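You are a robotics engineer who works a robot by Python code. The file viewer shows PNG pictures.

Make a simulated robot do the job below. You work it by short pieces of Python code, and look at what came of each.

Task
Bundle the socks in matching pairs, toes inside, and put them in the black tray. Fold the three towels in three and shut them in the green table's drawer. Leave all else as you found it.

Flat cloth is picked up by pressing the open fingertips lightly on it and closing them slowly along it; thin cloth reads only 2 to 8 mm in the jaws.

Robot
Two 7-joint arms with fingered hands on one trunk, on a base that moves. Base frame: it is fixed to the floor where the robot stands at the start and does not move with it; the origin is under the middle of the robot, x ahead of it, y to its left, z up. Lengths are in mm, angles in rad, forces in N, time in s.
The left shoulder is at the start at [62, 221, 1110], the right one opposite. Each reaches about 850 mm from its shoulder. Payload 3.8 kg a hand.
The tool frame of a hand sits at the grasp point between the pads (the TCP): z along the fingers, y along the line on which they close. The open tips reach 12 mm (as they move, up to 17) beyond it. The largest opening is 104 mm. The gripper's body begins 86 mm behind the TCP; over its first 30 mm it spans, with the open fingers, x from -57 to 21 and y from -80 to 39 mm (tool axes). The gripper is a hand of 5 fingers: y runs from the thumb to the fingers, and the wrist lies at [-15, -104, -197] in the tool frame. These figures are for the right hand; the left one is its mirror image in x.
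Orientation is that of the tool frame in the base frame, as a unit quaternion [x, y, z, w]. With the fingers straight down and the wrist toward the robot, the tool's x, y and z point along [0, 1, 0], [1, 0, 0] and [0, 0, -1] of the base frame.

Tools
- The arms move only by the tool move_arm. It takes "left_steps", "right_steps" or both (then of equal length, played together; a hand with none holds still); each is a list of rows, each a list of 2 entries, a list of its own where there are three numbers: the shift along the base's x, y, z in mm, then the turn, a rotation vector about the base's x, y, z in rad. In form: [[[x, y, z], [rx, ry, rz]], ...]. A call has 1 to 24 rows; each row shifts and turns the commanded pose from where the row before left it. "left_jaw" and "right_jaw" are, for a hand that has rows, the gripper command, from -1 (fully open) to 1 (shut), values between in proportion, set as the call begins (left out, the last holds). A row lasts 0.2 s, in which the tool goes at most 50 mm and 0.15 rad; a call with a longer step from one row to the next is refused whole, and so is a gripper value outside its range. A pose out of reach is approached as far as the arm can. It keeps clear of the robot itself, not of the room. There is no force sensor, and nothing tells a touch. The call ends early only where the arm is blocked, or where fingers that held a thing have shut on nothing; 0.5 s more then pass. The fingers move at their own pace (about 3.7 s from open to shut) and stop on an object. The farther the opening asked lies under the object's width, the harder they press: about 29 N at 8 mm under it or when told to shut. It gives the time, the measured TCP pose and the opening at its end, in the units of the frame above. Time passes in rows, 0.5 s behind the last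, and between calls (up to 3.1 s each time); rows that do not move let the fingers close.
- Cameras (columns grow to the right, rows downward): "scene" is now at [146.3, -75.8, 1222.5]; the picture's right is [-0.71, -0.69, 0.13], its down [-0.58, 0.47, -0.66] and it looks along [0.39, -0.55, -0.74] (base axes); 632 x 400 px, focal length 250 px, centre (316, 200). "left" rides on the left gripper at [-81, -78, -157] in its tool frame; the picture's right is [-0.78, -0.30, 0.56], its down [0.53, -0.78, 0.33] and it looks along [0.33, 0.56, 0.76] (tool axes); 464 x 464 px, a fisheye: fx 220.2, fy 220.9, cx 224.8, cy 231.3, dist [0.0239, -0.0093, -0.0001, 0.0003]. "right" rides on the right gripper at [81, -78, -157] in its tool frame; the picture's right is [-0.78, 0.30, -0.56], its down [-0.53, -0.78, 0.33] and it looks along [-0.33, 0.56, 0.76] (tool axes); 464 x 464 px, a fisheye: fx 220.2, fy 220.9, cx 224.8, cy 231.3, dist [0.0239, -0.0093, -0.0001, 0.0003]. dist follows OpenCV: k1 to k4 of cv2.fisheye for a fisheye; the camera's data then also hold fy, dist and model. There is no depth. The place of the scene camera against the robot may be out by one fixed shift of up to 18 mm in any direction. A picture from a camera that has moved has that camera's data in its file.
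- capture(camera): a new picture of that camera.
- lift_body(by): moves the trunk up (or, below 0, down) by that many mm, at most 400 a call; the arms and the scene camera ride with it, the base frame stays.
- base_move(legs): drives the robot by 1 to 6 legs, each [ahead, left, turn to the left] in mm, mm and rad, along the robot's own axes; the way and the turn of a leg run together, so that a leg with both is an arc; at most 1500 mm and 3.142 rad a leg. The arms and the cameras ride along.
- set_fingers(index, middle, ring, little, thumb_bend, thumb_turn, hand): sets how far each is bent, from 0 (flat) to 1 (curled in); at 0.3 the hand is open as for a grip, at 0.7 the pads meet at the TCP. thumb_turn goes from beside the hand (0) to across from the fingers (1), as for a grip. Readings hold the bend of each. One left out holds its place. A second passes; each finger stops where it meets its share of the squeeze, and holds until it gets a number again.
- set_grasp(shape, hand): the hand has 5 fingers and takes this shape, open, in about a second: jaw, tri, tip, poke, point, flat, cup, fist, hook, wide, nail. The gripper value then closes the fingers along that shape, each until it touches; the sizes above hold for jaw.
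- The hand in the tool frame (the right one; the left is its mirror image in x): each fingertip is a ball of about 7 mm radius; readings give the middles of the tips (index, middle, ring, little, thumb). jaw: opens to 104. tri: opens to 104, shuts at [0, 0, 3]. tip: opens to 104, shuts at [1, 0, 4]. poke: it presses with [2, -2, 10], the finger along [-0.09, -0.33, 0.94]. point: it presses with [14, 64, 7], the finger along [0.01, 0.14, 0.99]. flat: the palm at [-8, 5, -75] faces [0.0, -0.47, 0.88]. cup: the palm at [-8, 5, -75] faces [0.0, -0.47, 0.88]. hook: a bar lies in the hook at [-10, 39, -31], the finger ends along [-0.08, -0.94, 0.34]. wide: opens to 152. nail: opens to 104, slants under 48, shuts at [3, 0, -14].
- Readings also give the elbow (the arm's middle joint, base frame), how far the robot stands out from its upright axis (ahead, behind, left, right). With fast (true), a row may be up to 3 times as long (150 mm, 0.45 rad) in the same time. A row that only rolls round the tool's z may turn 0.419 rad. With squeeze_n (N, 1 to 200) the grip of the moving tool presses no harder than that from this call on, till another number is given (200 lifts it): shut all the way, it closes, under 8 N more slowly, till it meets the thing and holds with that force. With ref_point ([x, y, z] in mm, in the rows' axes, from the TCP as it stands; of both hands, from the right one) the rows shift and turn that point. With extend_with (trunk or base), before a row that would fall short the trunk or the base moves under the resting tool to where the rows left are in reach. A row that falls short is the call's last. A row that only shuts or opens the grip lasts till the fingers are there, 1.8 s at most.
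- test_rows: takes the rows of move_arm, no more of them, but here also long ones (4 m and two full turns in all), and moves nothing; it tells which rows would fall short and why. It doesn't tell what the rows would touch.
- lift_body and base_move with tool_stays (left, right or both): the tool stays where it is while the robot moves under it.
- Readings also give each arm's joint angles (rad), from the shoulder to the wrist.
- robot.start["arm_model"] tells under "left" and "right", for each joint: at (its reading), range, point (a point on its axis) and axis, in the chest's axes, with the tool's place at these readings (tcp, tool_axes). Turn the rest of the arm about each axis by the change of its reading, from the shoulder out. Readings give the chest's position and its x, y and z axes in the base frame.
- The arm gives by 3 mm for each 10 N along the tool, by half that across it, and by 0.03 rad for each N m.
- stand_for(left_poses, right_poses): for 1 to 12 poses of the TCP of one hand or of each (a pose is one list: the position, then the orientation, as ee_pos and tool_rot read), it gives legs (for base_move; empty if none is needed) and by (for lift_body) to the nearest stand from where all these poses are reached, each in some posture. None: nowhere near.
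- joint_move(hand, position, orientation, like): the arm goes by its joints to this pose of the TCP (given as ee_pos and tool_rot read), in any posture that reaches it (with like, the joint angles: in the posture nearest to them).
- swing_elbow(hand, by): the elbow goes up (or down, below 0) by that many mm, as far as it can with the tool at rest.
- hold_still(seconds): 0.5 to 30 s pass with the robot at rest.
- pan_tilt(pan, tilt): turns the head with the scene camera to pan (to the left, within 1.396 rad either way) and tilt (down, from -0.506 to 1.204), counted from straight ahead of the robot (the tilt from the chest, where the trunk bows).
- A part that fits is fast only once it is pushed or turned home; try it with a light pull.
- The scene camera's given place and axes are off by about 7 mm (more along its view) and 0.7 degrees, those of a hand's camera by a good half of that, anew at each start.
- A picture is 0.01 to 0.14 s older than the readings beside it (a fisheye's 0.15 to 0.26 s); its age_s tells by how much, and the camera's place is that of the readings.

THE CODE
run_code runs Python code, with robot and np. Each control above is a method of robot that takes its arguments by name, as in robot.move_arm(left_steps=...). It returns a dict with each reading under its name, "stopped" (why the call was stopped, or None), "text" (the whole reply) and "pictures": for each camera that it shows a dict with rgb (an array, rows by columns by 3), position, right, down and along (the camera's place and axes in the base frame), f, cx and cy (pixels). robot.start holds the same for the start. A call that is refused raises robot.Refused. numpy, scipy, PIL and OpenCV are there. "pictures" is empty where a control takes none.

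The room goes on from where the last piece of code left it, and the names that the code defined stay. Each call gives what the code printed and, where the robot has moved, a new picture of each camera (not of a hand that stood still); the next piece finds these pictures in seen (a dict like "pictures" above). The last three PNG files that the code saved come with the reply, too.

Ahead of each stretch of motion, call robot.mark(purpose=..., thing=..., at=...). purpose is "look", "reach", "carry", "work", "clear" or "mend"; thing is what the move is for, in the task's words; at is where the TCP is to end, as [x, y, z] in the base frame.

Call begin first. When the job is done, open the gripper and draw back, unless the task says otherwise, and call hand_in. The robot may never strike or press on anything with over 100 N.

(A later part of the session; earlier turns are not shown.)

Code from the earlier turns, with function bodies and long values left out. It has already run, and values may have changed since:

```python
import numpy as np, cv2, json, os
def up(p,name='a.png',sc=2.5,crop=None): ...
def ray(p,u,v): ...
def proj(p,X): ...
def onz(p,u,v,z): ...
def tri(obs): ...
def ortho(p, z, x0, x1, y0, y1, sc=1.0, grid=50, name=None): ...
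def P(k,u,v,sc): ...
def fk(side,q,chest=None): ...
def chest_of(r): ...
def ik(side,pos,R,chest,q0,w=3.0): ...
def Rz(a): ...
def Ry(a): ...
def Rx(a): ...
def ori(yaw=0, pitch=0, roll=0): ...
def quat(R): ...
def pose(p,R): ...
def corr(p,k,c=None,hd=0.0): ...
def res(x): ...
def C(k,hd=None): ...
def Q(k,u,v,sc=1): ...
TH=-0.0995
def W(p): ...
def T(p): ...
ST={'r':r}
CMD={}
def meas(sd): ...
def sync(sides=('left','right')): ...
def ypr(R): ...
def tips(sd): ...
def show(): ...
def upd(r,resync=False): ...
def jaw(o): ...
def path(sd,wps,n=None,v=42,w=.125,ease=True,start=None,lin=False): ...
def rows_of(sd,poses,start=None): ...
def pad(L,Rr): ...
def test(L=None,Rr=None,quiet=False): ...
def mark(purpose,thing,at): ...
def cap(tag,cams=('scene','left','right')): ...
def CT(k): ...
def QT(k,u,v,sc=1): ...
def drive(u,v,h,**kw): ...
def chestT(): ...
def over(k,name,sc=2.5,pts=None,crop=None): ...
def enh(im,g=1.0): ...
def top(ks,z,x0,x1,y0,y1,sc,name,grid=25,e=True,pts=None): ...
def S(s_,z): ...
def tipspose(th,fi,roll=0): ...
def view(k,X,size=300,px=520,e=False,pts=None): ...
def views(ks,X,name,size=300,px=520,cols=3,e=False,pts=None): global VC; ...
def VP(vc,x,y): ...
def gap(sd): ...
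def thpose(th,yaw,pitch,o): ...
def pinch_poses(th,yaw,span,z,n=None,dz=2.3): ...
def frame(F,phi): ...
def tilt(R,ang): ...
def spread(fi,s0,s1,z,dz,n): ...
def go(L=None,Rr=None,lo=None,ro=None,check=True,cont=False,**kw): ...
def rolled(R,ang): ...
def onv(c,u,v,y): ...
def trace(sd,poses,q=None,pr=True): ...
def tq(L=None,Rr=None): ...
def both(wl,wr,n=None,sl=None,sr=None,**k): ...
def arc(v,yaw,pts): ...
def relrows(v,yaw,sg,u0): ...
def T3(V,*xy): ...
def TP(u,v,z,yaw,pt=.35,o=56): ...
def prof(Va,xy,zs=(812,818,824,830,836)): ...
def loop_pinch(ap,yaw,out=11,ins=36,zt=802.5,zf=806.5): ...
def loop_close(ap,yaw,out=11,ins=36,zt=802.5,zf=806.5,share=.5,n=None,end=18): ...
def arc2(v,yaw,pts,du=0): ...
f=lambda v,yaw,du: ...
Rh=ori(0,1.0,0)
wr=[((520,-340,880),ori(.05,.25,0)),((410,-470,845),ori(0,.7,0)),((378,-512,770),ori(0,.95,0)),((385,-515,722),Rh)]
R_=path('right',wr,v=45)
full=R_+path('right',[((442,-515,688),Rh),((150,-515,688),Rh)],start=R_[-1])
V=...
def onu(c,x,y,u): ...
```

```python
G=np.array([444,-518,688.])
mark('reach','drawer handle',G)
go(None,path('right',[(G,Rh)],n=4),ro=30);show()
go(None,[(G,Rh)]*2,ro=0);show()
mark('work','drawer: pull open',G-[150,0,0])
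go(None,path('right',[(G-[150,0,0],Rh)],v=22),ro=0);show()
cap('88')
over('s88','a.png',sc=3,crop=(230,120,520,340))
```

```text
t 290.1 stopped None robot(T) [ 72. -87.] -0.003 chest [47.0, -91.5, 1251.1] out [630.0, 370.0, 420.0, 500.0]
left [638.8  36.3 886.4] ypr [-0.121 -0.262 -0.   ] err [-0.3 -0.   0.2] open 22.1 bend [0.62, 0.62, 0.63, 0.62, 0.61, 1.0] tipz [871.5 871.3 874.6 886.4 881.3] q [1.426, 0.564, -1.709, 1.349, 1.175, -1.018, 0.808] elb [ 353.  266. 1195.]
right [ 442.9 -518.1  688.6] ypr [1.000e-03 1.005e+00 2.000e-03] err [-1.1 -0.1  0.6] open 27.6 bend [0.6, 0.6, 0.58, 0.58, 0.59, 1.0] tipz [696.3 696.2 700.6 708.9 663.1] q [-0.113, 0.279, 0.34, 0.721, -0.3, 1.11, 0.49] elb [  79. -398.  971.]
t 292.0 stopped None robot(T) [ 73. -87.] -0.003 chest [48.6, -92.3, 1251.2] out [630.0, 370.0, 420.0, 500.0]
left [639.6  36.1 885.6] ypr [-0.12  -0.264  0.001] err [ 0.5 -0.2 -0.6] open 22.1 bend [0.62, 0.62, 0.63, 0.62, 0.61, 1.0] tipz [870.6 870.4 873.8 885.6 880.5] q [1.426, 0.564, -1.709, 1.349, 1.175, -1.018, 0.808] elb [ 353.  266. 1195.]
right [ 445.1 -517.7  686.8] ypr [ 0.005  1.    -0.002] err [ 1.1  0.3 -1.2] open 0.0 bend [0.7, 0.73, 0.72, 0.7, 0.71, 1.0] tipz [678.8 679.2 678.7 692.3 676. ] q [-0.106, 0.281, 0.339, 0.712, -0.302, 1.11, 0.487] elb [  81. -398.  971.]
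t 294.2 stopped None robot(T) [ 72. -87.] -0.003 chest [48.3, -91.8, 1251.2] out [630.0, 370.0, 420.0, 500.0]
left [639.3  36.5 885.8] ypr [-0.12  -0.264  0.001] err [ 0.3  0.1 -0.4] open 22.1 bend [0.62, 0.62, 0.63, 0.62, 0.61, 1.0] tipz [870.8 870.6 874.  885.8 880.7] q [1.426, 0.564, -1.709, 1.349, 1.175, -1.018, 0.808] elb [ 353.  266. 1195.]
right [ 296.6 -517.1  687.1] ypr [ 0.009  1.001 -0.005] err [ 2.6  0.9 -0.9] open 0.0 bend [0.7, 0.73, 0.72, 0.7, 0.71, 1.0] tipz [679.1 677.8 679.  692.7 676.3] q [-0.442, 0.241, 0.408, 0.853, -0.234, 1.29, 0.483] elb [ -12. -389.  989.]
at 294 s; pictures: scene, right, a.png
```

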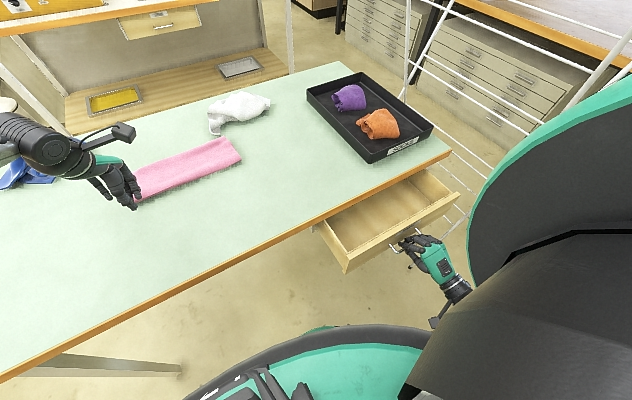

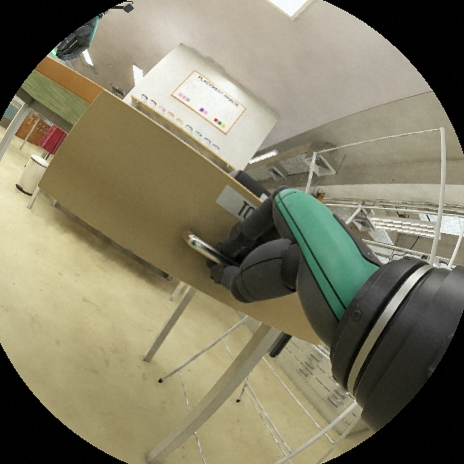

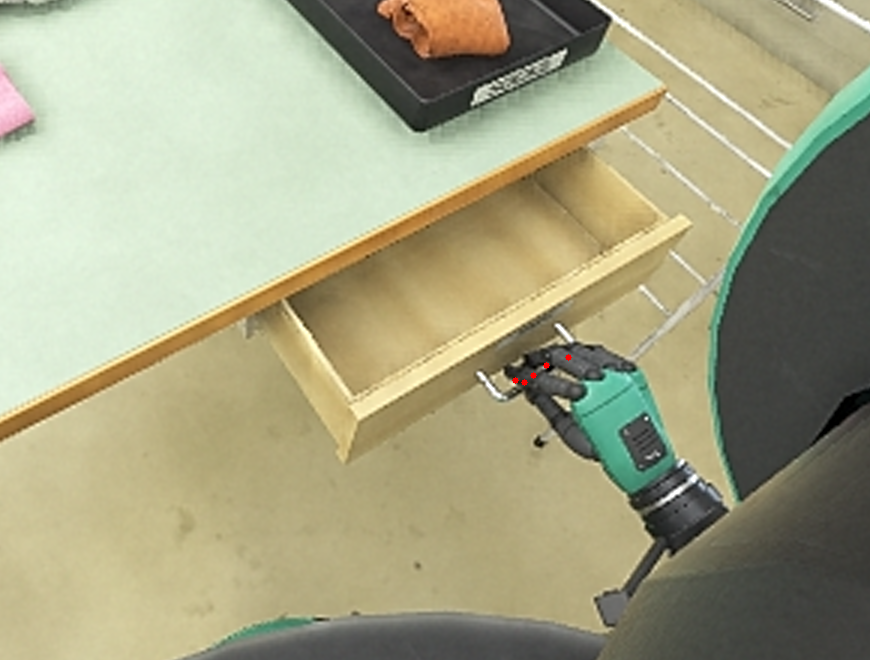

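```python
V=views(['s88'],[450,-600,700],'a.png',size=480,px=1100,cols=1,e=True)
V2=views(['r88'],[420,-500,670],'b.png',size=560,px=1000,cols=1,e=True)
```

```text
at 294 s; pictures: a.png, b.png
```

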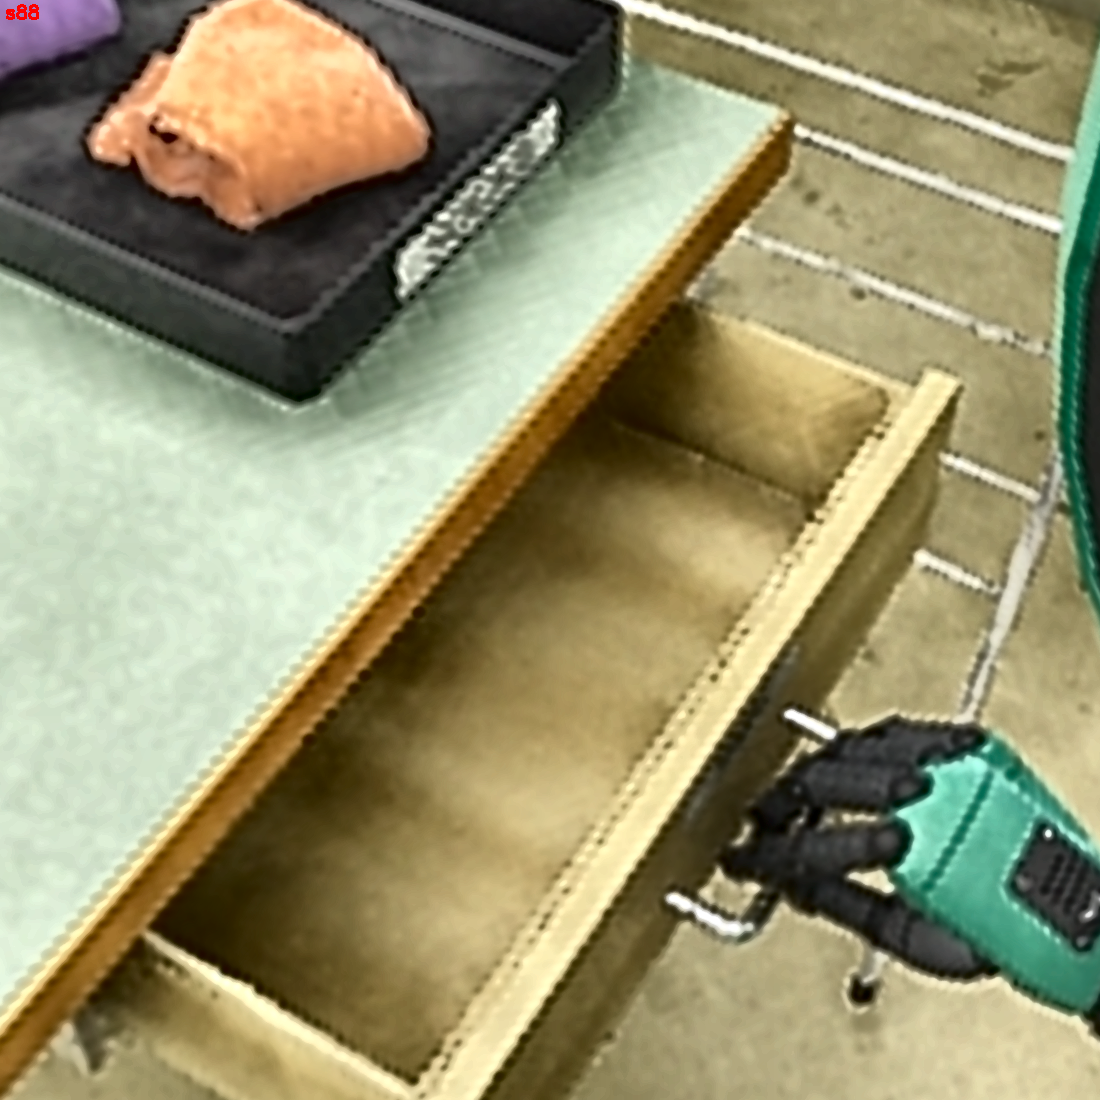

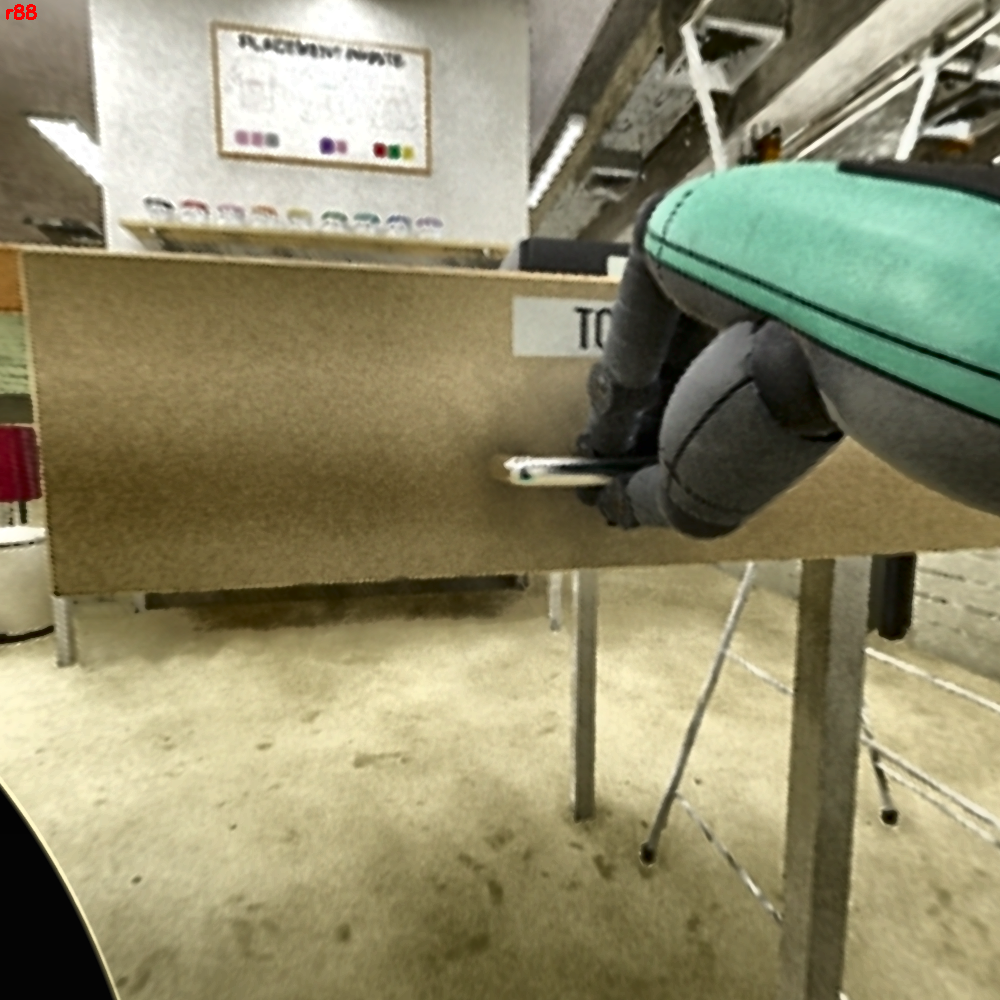

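```python
mark('work','drawer: pull open',G-[300,0,0])
for d in (200,225,247,267,285,303):
    n=3 if d==200 else 2
    go(None,path('right',[(G-[d,0,0],Rh)],n=n,ease=False),ro=0)
    e=(meas('right')[0]-CMD['right'][0]).round(1);print(d,e,ST['r']['right_bend'],ST['r']['right_joint angles'])
    if e[0]>5.5: break
show();cap('89')
over('s89','a.png',sc=3,crop=(230,120,560,380))
```

```text
200 [ 2.7  1.  -0.7] [0.7, 0.73, 0.72, 0.7, 0.71, 1.0] [-0.508, 0.237, 0.424, 0.817, -0.216, 1.391, 0.476]
225 [ 2.8  1.3 -0.6] [0.7, 0.73, 0.72, 0.71, 0.71, 1.0] [-0.532, 0.239, 0.429, 0.778, -0.208, 1.45, 0.471]
247 [ 2.6  1.2 -0.5] [0.7, 0.73, 0.72, 0.71, 0.71, 1.0] [-0.545, 0.243, 0.433, 0.731, -0.202, 1.508, 0.466]
267 [ 2.8  1.2 -0.4] [0.7, 0.73, 0.72, 0.71, 0.71, 1.0] [-0.552, 0.248, 0.436, 0.679, -0.197, 1.566, 0.461]
285 [ 2.5  1.5 -0.2] [0.7, 0.73, 0.72, 0.71, 0.71, 1.0] [-0.55, 0.257, 0.436, 0.614, -0.194, 1.623, 0.456]
303 [ 3.9  1.6 -0.2] [0.7, 0.73, 0.72, 0.71, 0.71, 1.0] [-0.536, 0.269, 0.435, 0.532, -0.194, 1.689, 0.449]
t 299.3 stopped None robot(T) [ 72. -87.] -0.003 chest [48.5, -91.9, 1251.2] out [630.0, 370.0, 420.0, 500.0]
left [639.4  36.5 885.7] ypr [-0.12  -0.264  0.001] err [ 0.4  0.1 -0.5] open 22.1 bend [0.62, 0.62, 0.63, 0.62, 0.61, 1.0] tipz [870.7 870.5 873.9 885.7 880.6] q [1.424, 0.564, -1.709, 1.349, 1.175, -1.018, 0.808] elb [ 353.  266. 1195.]
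right [ 144.9 -516.4  687.8] ypr [ 0.014  1.003 -0.007] err [ 3.9  1.6 -0.2] open 0.0 bend [0.7, 0.73, 0.72, 0.71, 0.71, 1.0] tipz [679.8 678.5 679.7 693.1 676.8] q [-0.536, 0.269, 0.435, 0.532, -0.194, 1.689, 0.449] elb [ -35. -397. 1003.]
at 299 s; pictures: scene, right, a.png
```

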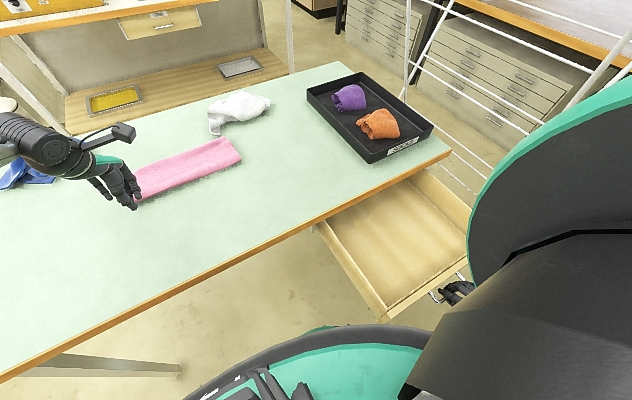

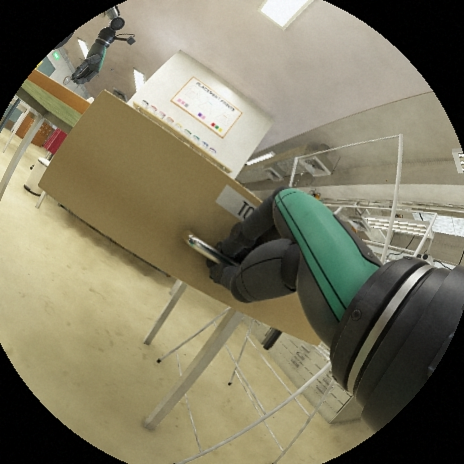

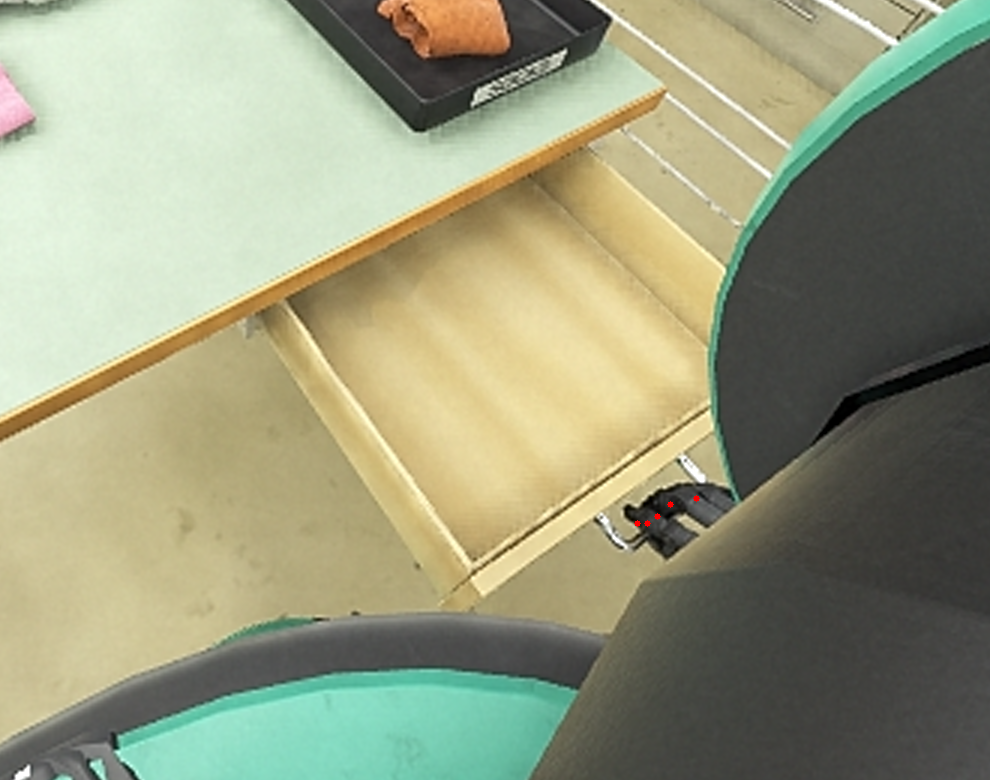

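```python
apl,apr=(715,46),(719,-182)
KW=dict(out=12,ins=45,zt=803,zf=808.5)
pl,Rl,o=loop_pinch(apl,-0.12,**KW);pr,Rr_,o=loop_pinch(apr,0.12,**KW);print(pl,pr,o)
R0s=[(np.array([143,-517,688.]),Rh)]*4
wr=[((128,-517,696),Rh),((118,-514,722),ori(0,.97,0)),((122,-500,790),ori(0,.8,0)),((220,-430,880),ori(.03,.5,0)),((480,-280,890),ori(.08,.25,0)),(pr+[-30,-6,48],Rr_),(pr+[0,0,30],Rr_)]
R1=path('right',wr,v=46,start=R0s[-1])
Lq=path('left',[(pl+[-20,-2,50],ori(-.12,.05,0)),(pl+[0,0,30],Rl)],n=8)
L1=[CMD['left']]*(len(R1)-8)+Lq
print(len(R1),test([CMD['left']]*4+L1,R0s+R1));_=trace('right',R1[::2])
```

```text
[731.04760191  44.0649908  816.23381943] [ 735.04760191 -180.0649908   816.23381943] 43.26473609473809
test: {'right hand would fall short': 'row 13, 14, 15, 19, 20, 21, 22, 23 (row 13: joint 4 at its end (1 is at the shoulder); short by 23.0 mm and 0.017 rad; another posture of the arm reaches the last pose; with extend_with the robot looks for a place from which the rows are in reach)'}
20 False
[ 125. -517.  701.] [-0.    0.99  0.  ] [-0.63  0.24  0.46  0.65 -0.18  1.66  0.47] 0.0
[ 121. -503.  781.] [ 0.    0.83 -0.  ] [-1.12  0.09  0.53  1.47 -0.19  1.2   0.58] 0.1
[ 163. -467.  851.] [ 0.02  0.64 -0.  ] [-1.15 -0.31  0.8   2.04 -0.83  0.98  1.13] 0.1
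[ 234. -421.  881.] [ 0.03  0.48 -0.  ] [-1.15 -0.39  0.69  2.4  -1.36  0.77  1.59] 0.1
[ 312. -372.  886.] [ 0.05  0.41 -0.  ] [-0.96 -0.4   0.5   2.51 -2.    0.76  2.02] 4.7
[ 392. -326.  889.] [ 0.06  0.33 -0.  ] [-0.67 -0.4   0.27  2.51 -2.66  0.89  2.41] 0.1
[ 473. -283.  890.] [ 0.08  0.26 -0.  ] [-0.35 -0.35  0.2   2.32 -2.86  1.04  2.56] 17.3
[ 556. -243.  887.] [ 0.09  0.2  -0.  ] [-0.02  0.06 -0.01  2.03 -2.86  1.1   3.  ] 32.2
[ 640. -207.  877.] [ 0.11  0.14 -0.  ] [ 0.3   0.04 -0.09  1.63 -2.86  1.09  3.  ] 39.5
[ 716. -184.  859.] [0.12 0.1  0.  ] [ 0.63 -0.   -0.16  1.13 -2.86  0.96  3.  ] 37.5
at 299 s; pictures: scene
```

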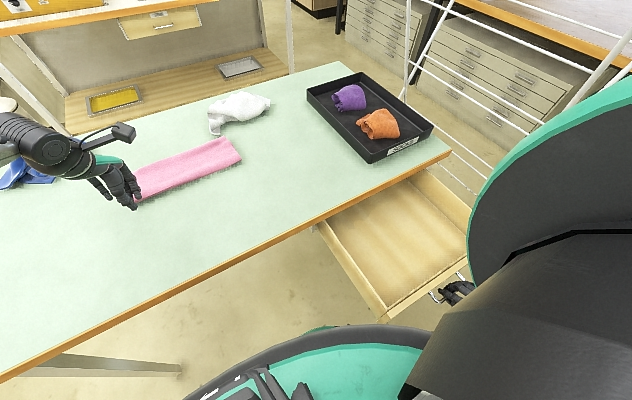

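```python
opts={}
for nm,mid in {'a':[((200,-520,825),ori(0,.8,0)),((378,-505,835),ori(0,.8,0)),((440,-440,862),ori(0,.6,0)),((530,-335,880),ori(.05,.25,0))],
 'b':[((200,-540,830),ori(0,.65,0)),((378,-520,850),ori(0,.45,0)),((520,-380,880),ori(.05,.2,0))],
 'c':[((200,-540,830),ori(0,.65,0)),((378,-520,850),ori(.2,.35,0)),((520,-380,880),ori(.3,.1,0))],
 'd':[((200,-540,830),ori(0,.75,0)),((400,-520,850),ori(-.2,.7,0)),((560,-380,880),ori(-.2,.55,0))],
 'e':[((200,-540,830),ori(0,.6,0)),((340,-530,850),ori(0,.2,0)),((500,-400,880),ori(0,0,0))],
 'f':[((200,-530,830),ori(0,.7,0)),((400,-480,850),ori(0,.6,0)),((580,-330,880),ori(0,.5,0))]}.items():
    wr=[((128,-517,696),Rh),((118,-516,722),ori(0,.97,0)),((124,-516,785),ori(0,.86,0))]+mid+[(pr+[-30,-10,48],Rr_),(pr+[0,0,30],Rr_)]
    R1=path('right',wr,v=46,start=R0s[-1]);opts[nm]=R1
    print(nm,len(R1),tq(None,R1)['text'][:170].replace('\n',' '))
```

```text
a 21 every row is in reach right fingertips at the last pose, as now bent (base frame): [[716.0, -244.0, 842.0], [711.0, -262.0, 845.0], [714.0, -279.0, 845.0], [720.0, -294.0
b 21 every row is in reach right fingertips at the last pose, as now bent (base frame): [[716.0, -245.0, 843.0], [711.0, -263.0, 845.0], [714.0, -280.0, 845.0], [720.0, -295.0
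c 21 right hand would fall short: row 17, 18, 19, 20 (row 17: joint 5, 7 at its end (1 is at the shoulder); short by 24.0 mm and 0.035 rad; another posture of the arm reaches 
d 22 every row is in reach right fingertips at the last pose, as now bent (base frame): [[716.0, -244.0, 843.0], [711.0, -263.0, 845.0], [715.0, -279.0, 845.0], [721.0, -294.0
e 21 right hand would fall short: row 14, 15, 16, 17, 18, 19, 21 (row 14: joint 5, 7 at its end (1 is at the shoulder); short by 24.0 mm and 0.0 rad; another posture of the ar
f 21 every row is in reach right fingertips at the last pose, as now bent (base frame): [[716.0, -244.0, 842.0], [711.0, -262.0, 845.0], [714.0, -279.0, 845.0], [720.0, -294.0
at 299 s; pictures: scene
```

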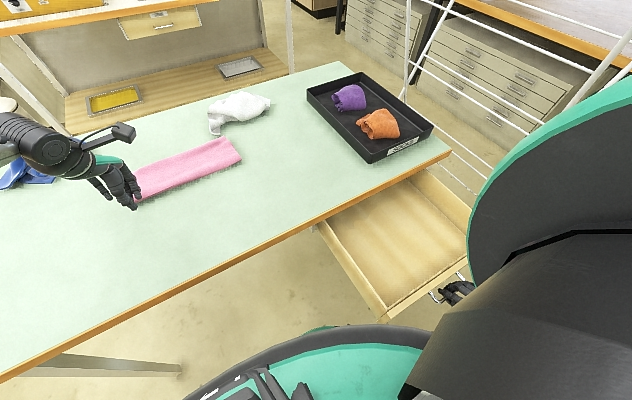

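```python
R1=opts['a']
mark('clear','drawer handle',[124,-516,785])
go(None,R0s[:3],ro=30,cont=True,check=False)
mark('reach','pink towel (folded)',pr+[0,0,30])
L1=[CMD['left']]*(len(R1)-8)+Lq
go(L1,R1,lo=o,ro=o);show()
cap('90')
top(['l90','r90','s90'],810,660,880,-260,120,1.4,'a.png',grid=25,e=True,pts=list(tips('left'))+list(tips('right')))
V=views(['l90','r90'],[750,-68,815],'b.png',size=380,px=760,cols=2,e=True)
```

```text
t 305.6 stopped None robot(T) [ 72. -87.] -0.003 chest [48.0, -91.7, 1251.7] out [730.0, 370.0, 400.0, 350.0]
left [731.4  44.2 846.1] ypr [-0.122  0.097  0.002] err [ 0.4  0.1 -0.1] open 43.2 bend [0.53, 0.53, 0.53, 0.54, 0.55, 1.0] tipz [837.3 837.7 842.5 854.1 832.8] q [1.29, 0.464, -1.698, 1.087, 0.785, -0.632, 0.962] elb [ 355.  239. 1158.]
right [ 736.3 -179.9  847.5] ypr [ 0.121  0.096 -0.001] err [1.3 0.1 1.3] open 43.0 bend [0.53, 0.53, 0.53, 0.54, 0.53, 1.0] tipz [839.  839.  842.6 855.1 835. ] q [0.803, 0.161, -0.66, 1.014, 0.26, -0.892, 0.417] elb [ 313. -337. 1054.]
at 306 s; pictures: scene, right, left, a.png, b.png
```

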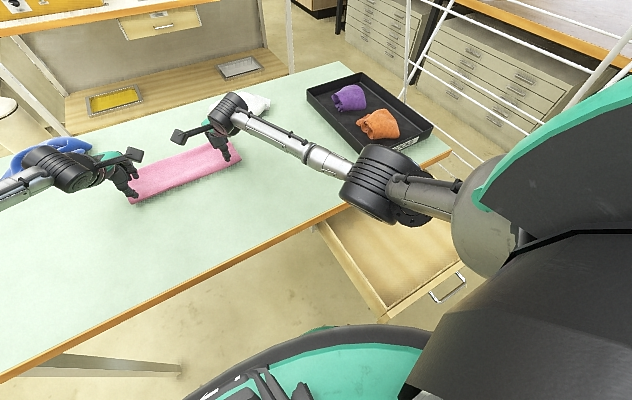

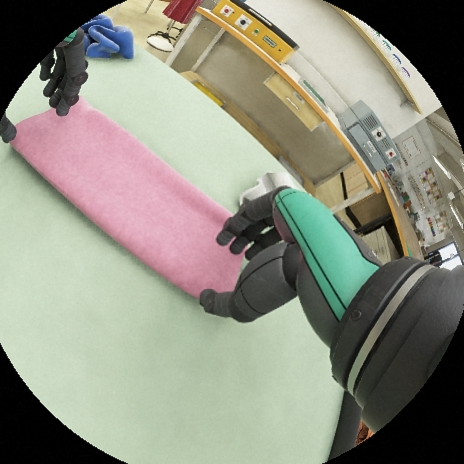

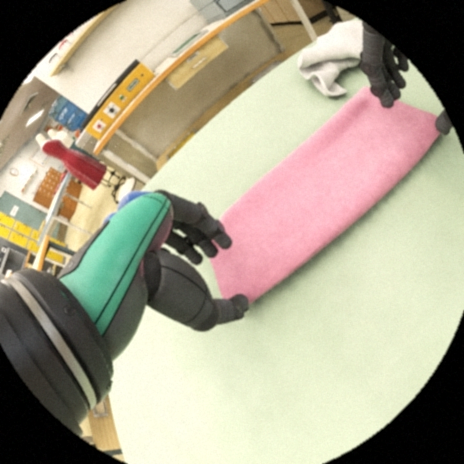

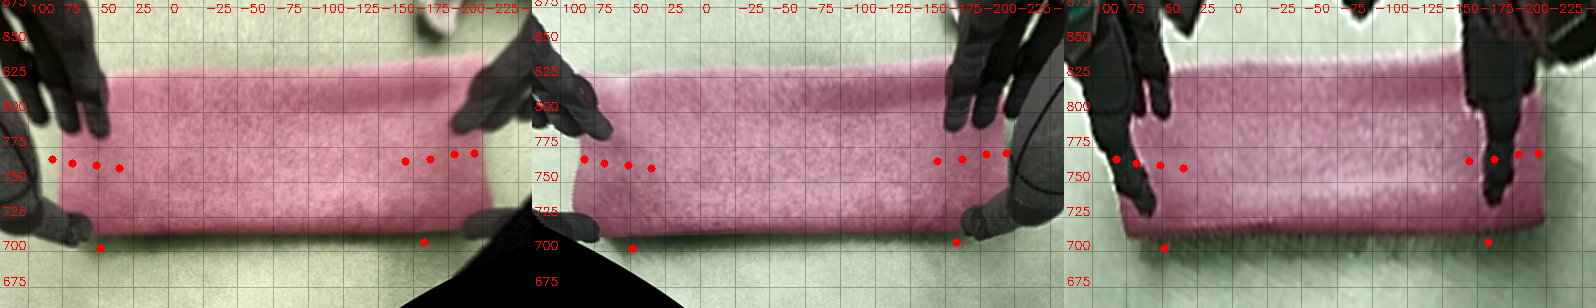

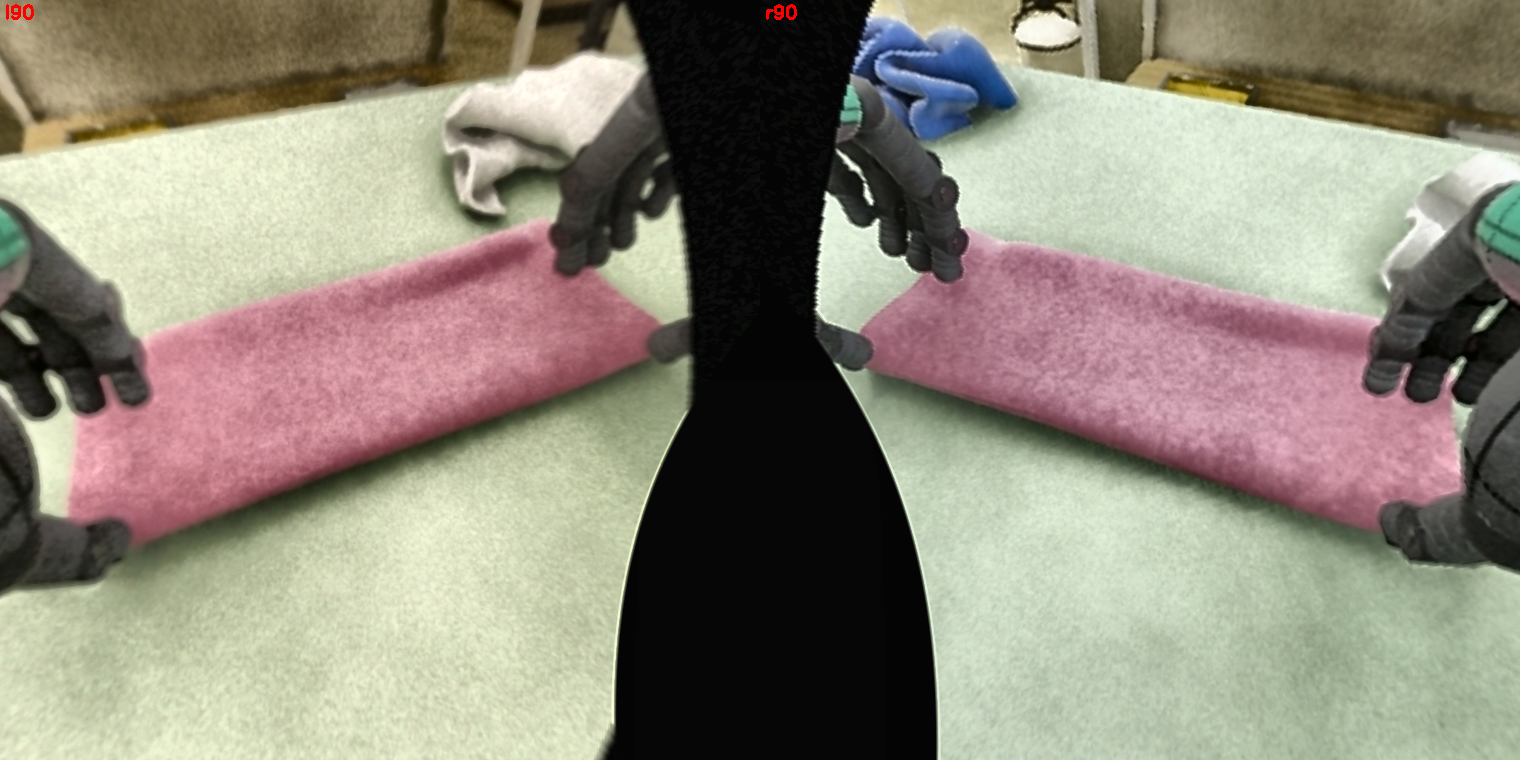

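```python
apl,apr=(711,38),(715,-175)
pl,Rl,o=loop_pinch(apl,-0.12,**KW);pr,Rr_,o=loop_pinch(apr,0.12,**KW)
pr=pr-[0,0,1]
mark('reach','pink towel (folded)',pr)
L,R_=both([(pl+[0,0,14],Rl),(pl,Rl)],[(pr+[0,0,14],Rr_),(pr,Rr_)],n=4,ease=False)
go(L,R_);show()
cl,cr=loop_close(apl,-.12,end=22,**KW),[(p-[0,0,1],R) for p,R in loop_close(apr,.12,end=22,**KW)]
go(cl+[cl[-1]]*2,cr+[cr[-1]]*2,lo=0,ro=0);show();print(gap('left'),gap('right'))
cap('91')
views(['l91','r91'],[735,38,812],'a.png',size=170,px=600,cols=2,e=True)
views(['r91','l91'],[738,-175,812],'b.png',size=170,px=600,cols=2,e=True)
```

```text
t 306.9 stopped None robot(T) [ 72. -87.] -0.003 chest [46.3, -91.6, 1252.1] out [720.0, 370.0, 380.0, 350.0]
left [727.3  36.5 818.1] ypr [-0.122  0.1   -0.   ] err [0.2 0.5 1.9] open 43.2 bend [0.54, 0.54, 0.53, 0.54, 0.55, 1.0] tipz [809.4 809.8 814.5 826.1 804.8] q [1.246, 0.41, -1.721, 1.011, 0.738, -0.581, 1.012] elb [ 355.  224. 1145.]
right [ 731.8 -172.3  817.5] ypr [0.121 0.1   0.   ] err [0.8 0.8 2.3] open 43.2 bend [0.53, 0.53, 0.53, 0.54, 0.53, 1.0] tipz [809.2 809.1 812.7 825.2 804.8] q [0.785, 0.124, -0.67, 0.927, 0.218, -0.806, 0.44] elb [ 310. -326. 1050.]
t 309.4 stopped None robot(T) [ 72. -87.] -0.003 chest [46.0, -91.6, 1252.0] out [700.0, 370.0, 400.0, 350.0]
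left [726.3  34.5 819.9] ypr [-0.119  0.251 -0.001] err [-0.3 -1.6  3.8] open 0.0 bend [0.66, 0.69, 0.71, 0.72, 0.7, 1.0] tipz [809.5 810.2 812.5 826.4 807.1] q [1.159, 0.476, -1.644, 1.127, 0.332, -0.569, 1.297] elb [ 340.  242. 1127.]
right [ 730.9 -170.7  818.8] ypr [ 0.124  0.251 -0.002] err [0.3 2.4 3.7] open 0.0 bend [0.7, 0.7, 0.71, 0.72, 0.68, 1.0] tipz [809.4 809.8 811.9 824.5 806. ] q [0.682, 0.162, -0.663, 1.051, 0.065, -0.689, 0.552] elb [ 287. -337. 1030.]
16.9 16.4
at 310 s; pictures: scene, right, left, a.png, b.png
```

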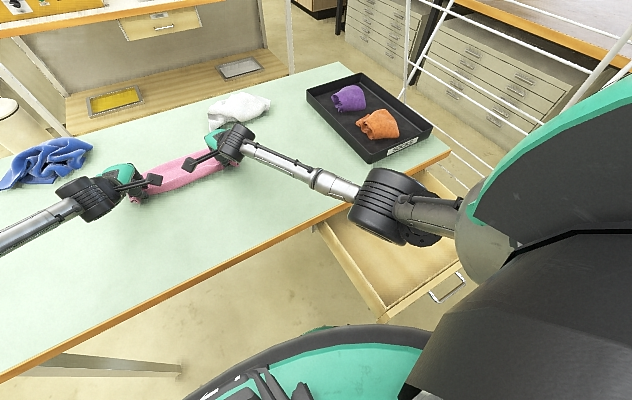

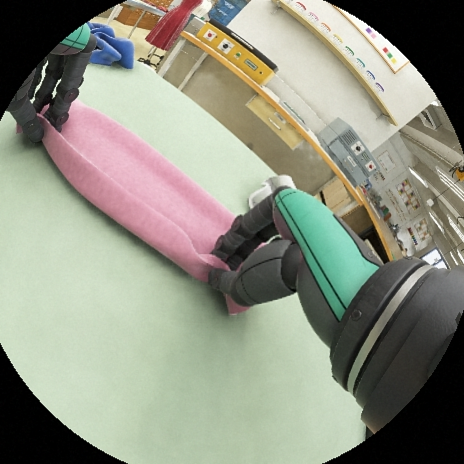

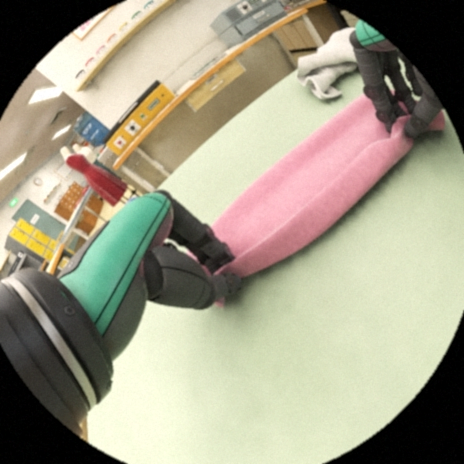

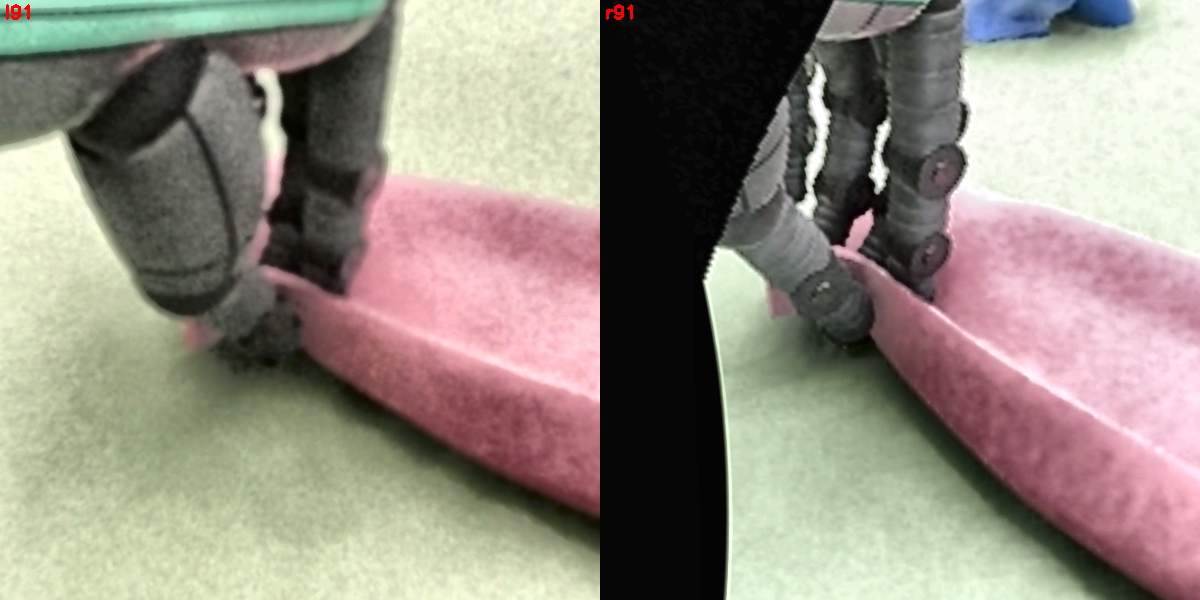

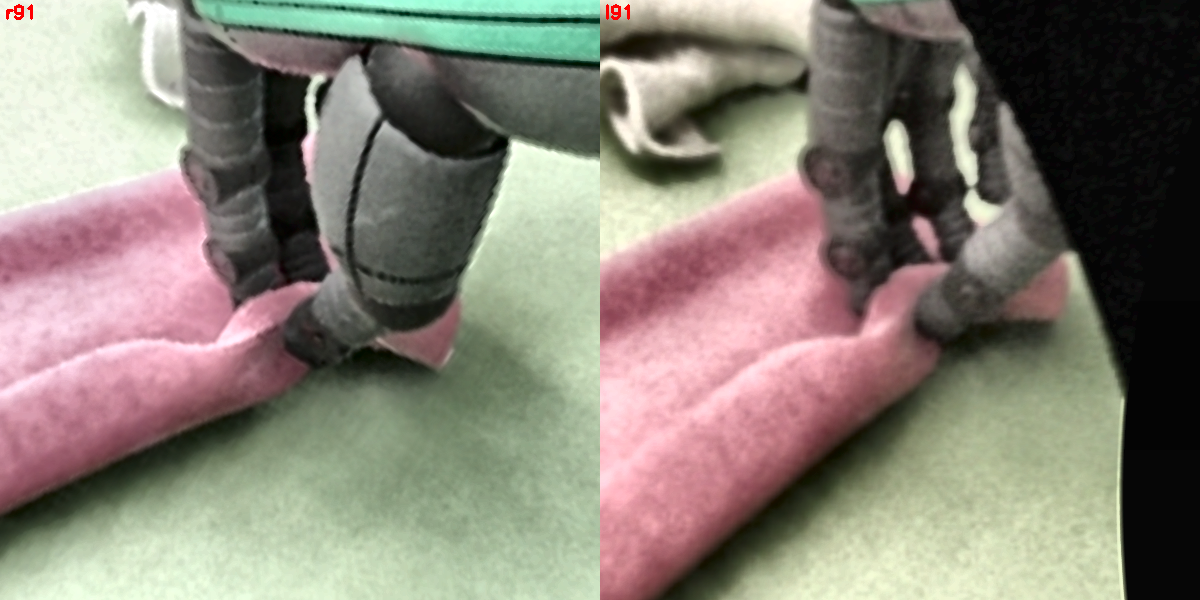

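```python
c=CT('s86')
print([onz(c,x/2.2,y/2.2,0).round(0) for x,y in((901,588),(1031,504),(835,553))])
mark('carry','pink towel (folded)',[520,-174,925])
pts=[(722,845,.3),(700,885,.3),(640,918,.25),(520,925,.15)]
L,R_=both(arc2(37,-.12,pts,-2),arc2(-174,.12,pts,2),v=30)
go(L,R_);show();print(gap('left'),gap('right'))
cap('92')
V=views(['l92','r92'],[530,-68,880],'b.png',size=380,px=760,cols=2,e=True)
V=views(['s92'],[530,-68,880],'a.png',size=420,px=900,cols=1,e=True)
```

```text
[array([ 324., -856.,    0.]), array([  320., -1339.,     0.]), array([ 483., -772.,    0.])]
t 312.2 stopped None robot(T) [ 72. -87.] -0.003 chest [47.5, -91.7, 1251.8] out [490.0, 370.0, 520.0, 410.0]
left [517.5  37.1 924.9] ypr [-0.122  0.151 -0.   ] err [-0.5  0.1 -0.1] open 0.0 bend [0.67, 0.69, 0.72, 0.72, 0.7, 1.0] tipz [913.6 914.5 918.4 931.6 912.8] q [1.234, 1.0, -1.655, 2.213, 0.351, -1.129, 1.407] elb [ 264.  364. 1179.]
right [ 522.7 -173.3  925. ] ypr [ 0.12   0.156 -0.004] err [0.7 0.7 0. ] open 0.0 bend [0.7, 0.7, 0.72, 0.72, 0.69, 1.0] tipz [914.9 915.9 917.8 931.  915. ] q [0.271, 0.489, -0.637, 2.161, 0.052, -1.367, 0.688] elb [ 179. -429.  996.]
17.0 13.8
at 313 s; pictures: scene, right, left, b.png, a.png
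```

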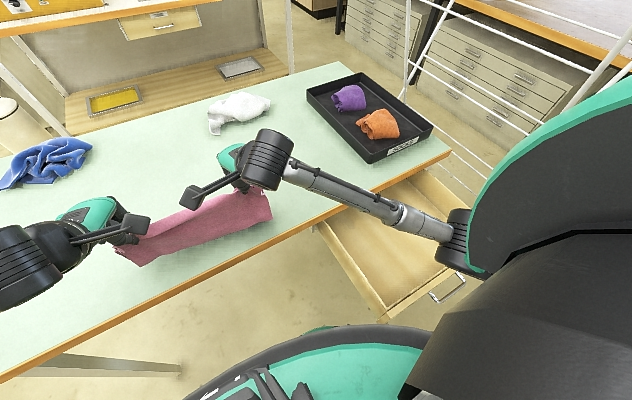

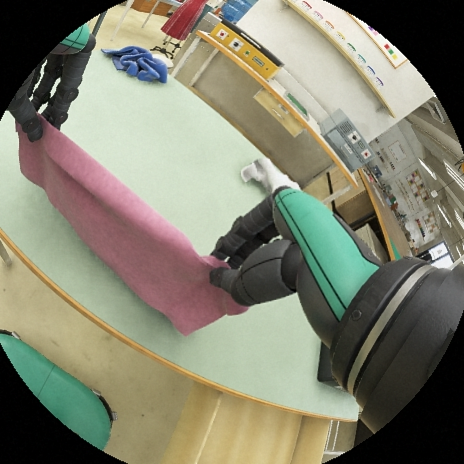

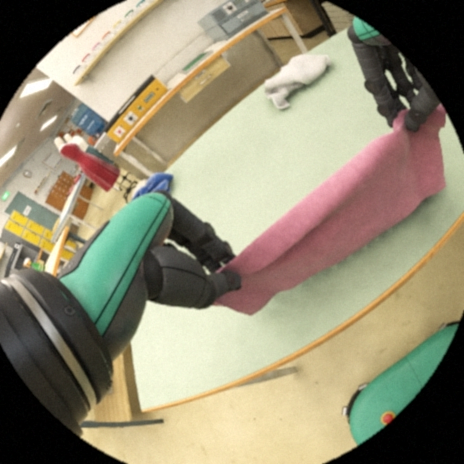

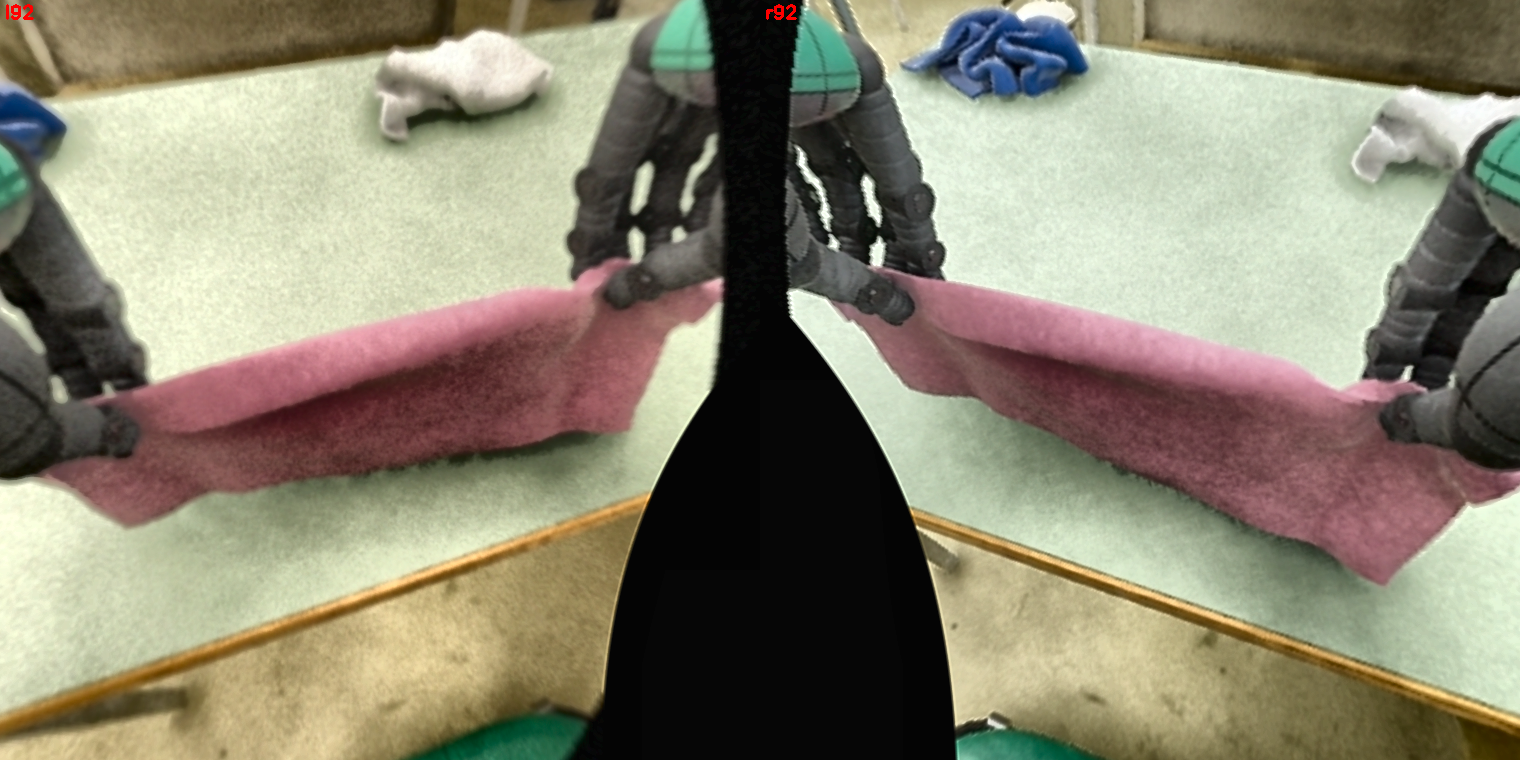

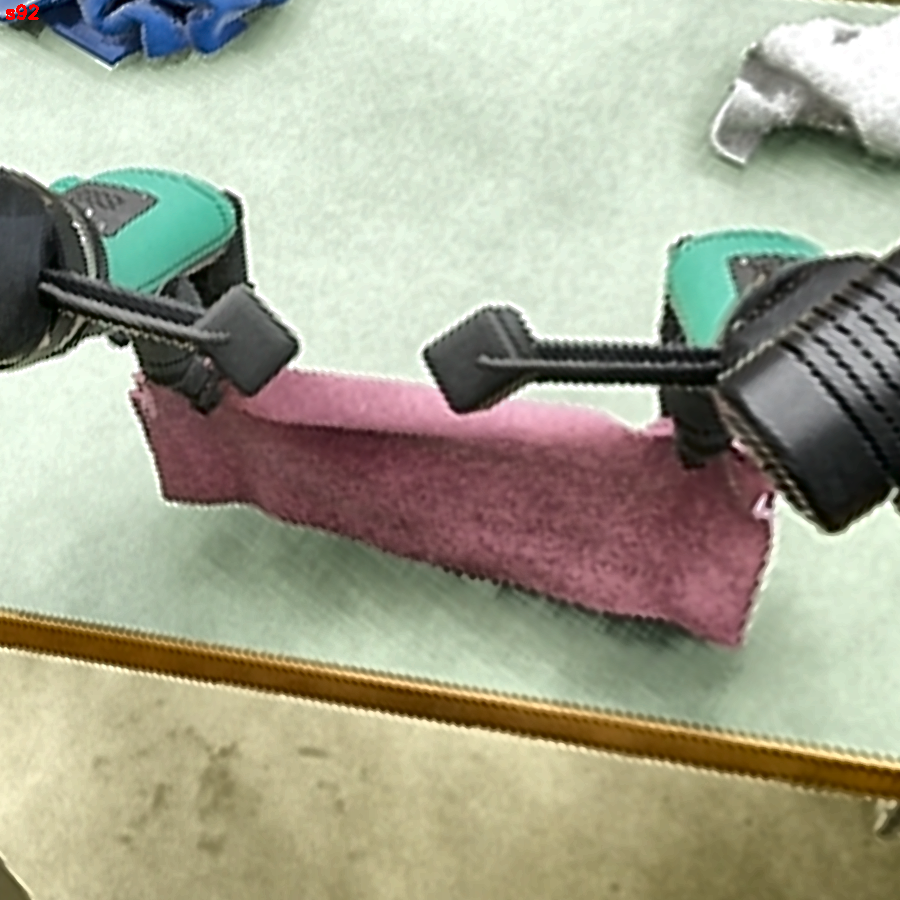

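```python
def drive_path(pts,h=0,**kw):
    x,y,hd=ST['r']['robot x, y, heading'];p=np.array([x,y,0.]);legs=[]
    for i,(u,v) in enumerate(pts):
        q=W([u,v,0]);d=Rz(-hd)@(q-p);dh=(h+TH-hd) if i==0 else 0
        legs.append([float(d[0]),float(d[1]),float(dh)]);p=q;hd+=dh
    return upd(robot.base_move(legs=legs,**kw),True)
mark('carry','pink towel (folded)',[400,-556,925])
drive_path([(-52,-160),(-52,-470)])
upd(robot.pan_tilt(pan=-0.1,tilt=1.0));sync();show();print(gap('left'),gap('right'))
cap('93')
over('s93','a.png',sc=2.2)
top(['s93'],752,100,560,-800,-260,1.6,'b.png',grid=50,e=False)
```

```text
t 318.1 stopped None robot(T) [ -53. -472.] -0.004 chest [-114.4, -458.8, 1251.6] out [490.0, 370.0, 520.0, 410.0]
left [ 394.2 -347.2  924.9] ypr [-0.127  0.151  0.   ] err [0. 0. 0.] open 0.0 bend [0.67, 0.69, 0.72, 0.72, 0.7, 1.0] tipz [913.6 914.5 918.4 931.6 912.8] q [1.236, 1.0, -1.653, 2.211, 0.354, -1.127, 1.405] elb [ 142.  -18. 1179.]
right [ 398.1 -557.   925.3] ypr [ 0.114  0.153 -0.004] err [0. 0. 0.] open 0.0 bend [0.7, 0.7, 0.72, 0.72, 0.69, 1.0] tipz [915.2 916.2 918.1 931.2 915.3] q [0.272, 0.487, -0.637, 2.159, 0.056, -1.368, 0.686] elb [  52. -811.  996.]
17.0 13.8
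at 318 s; pictures: scene, right, left, a.png, b.png
```

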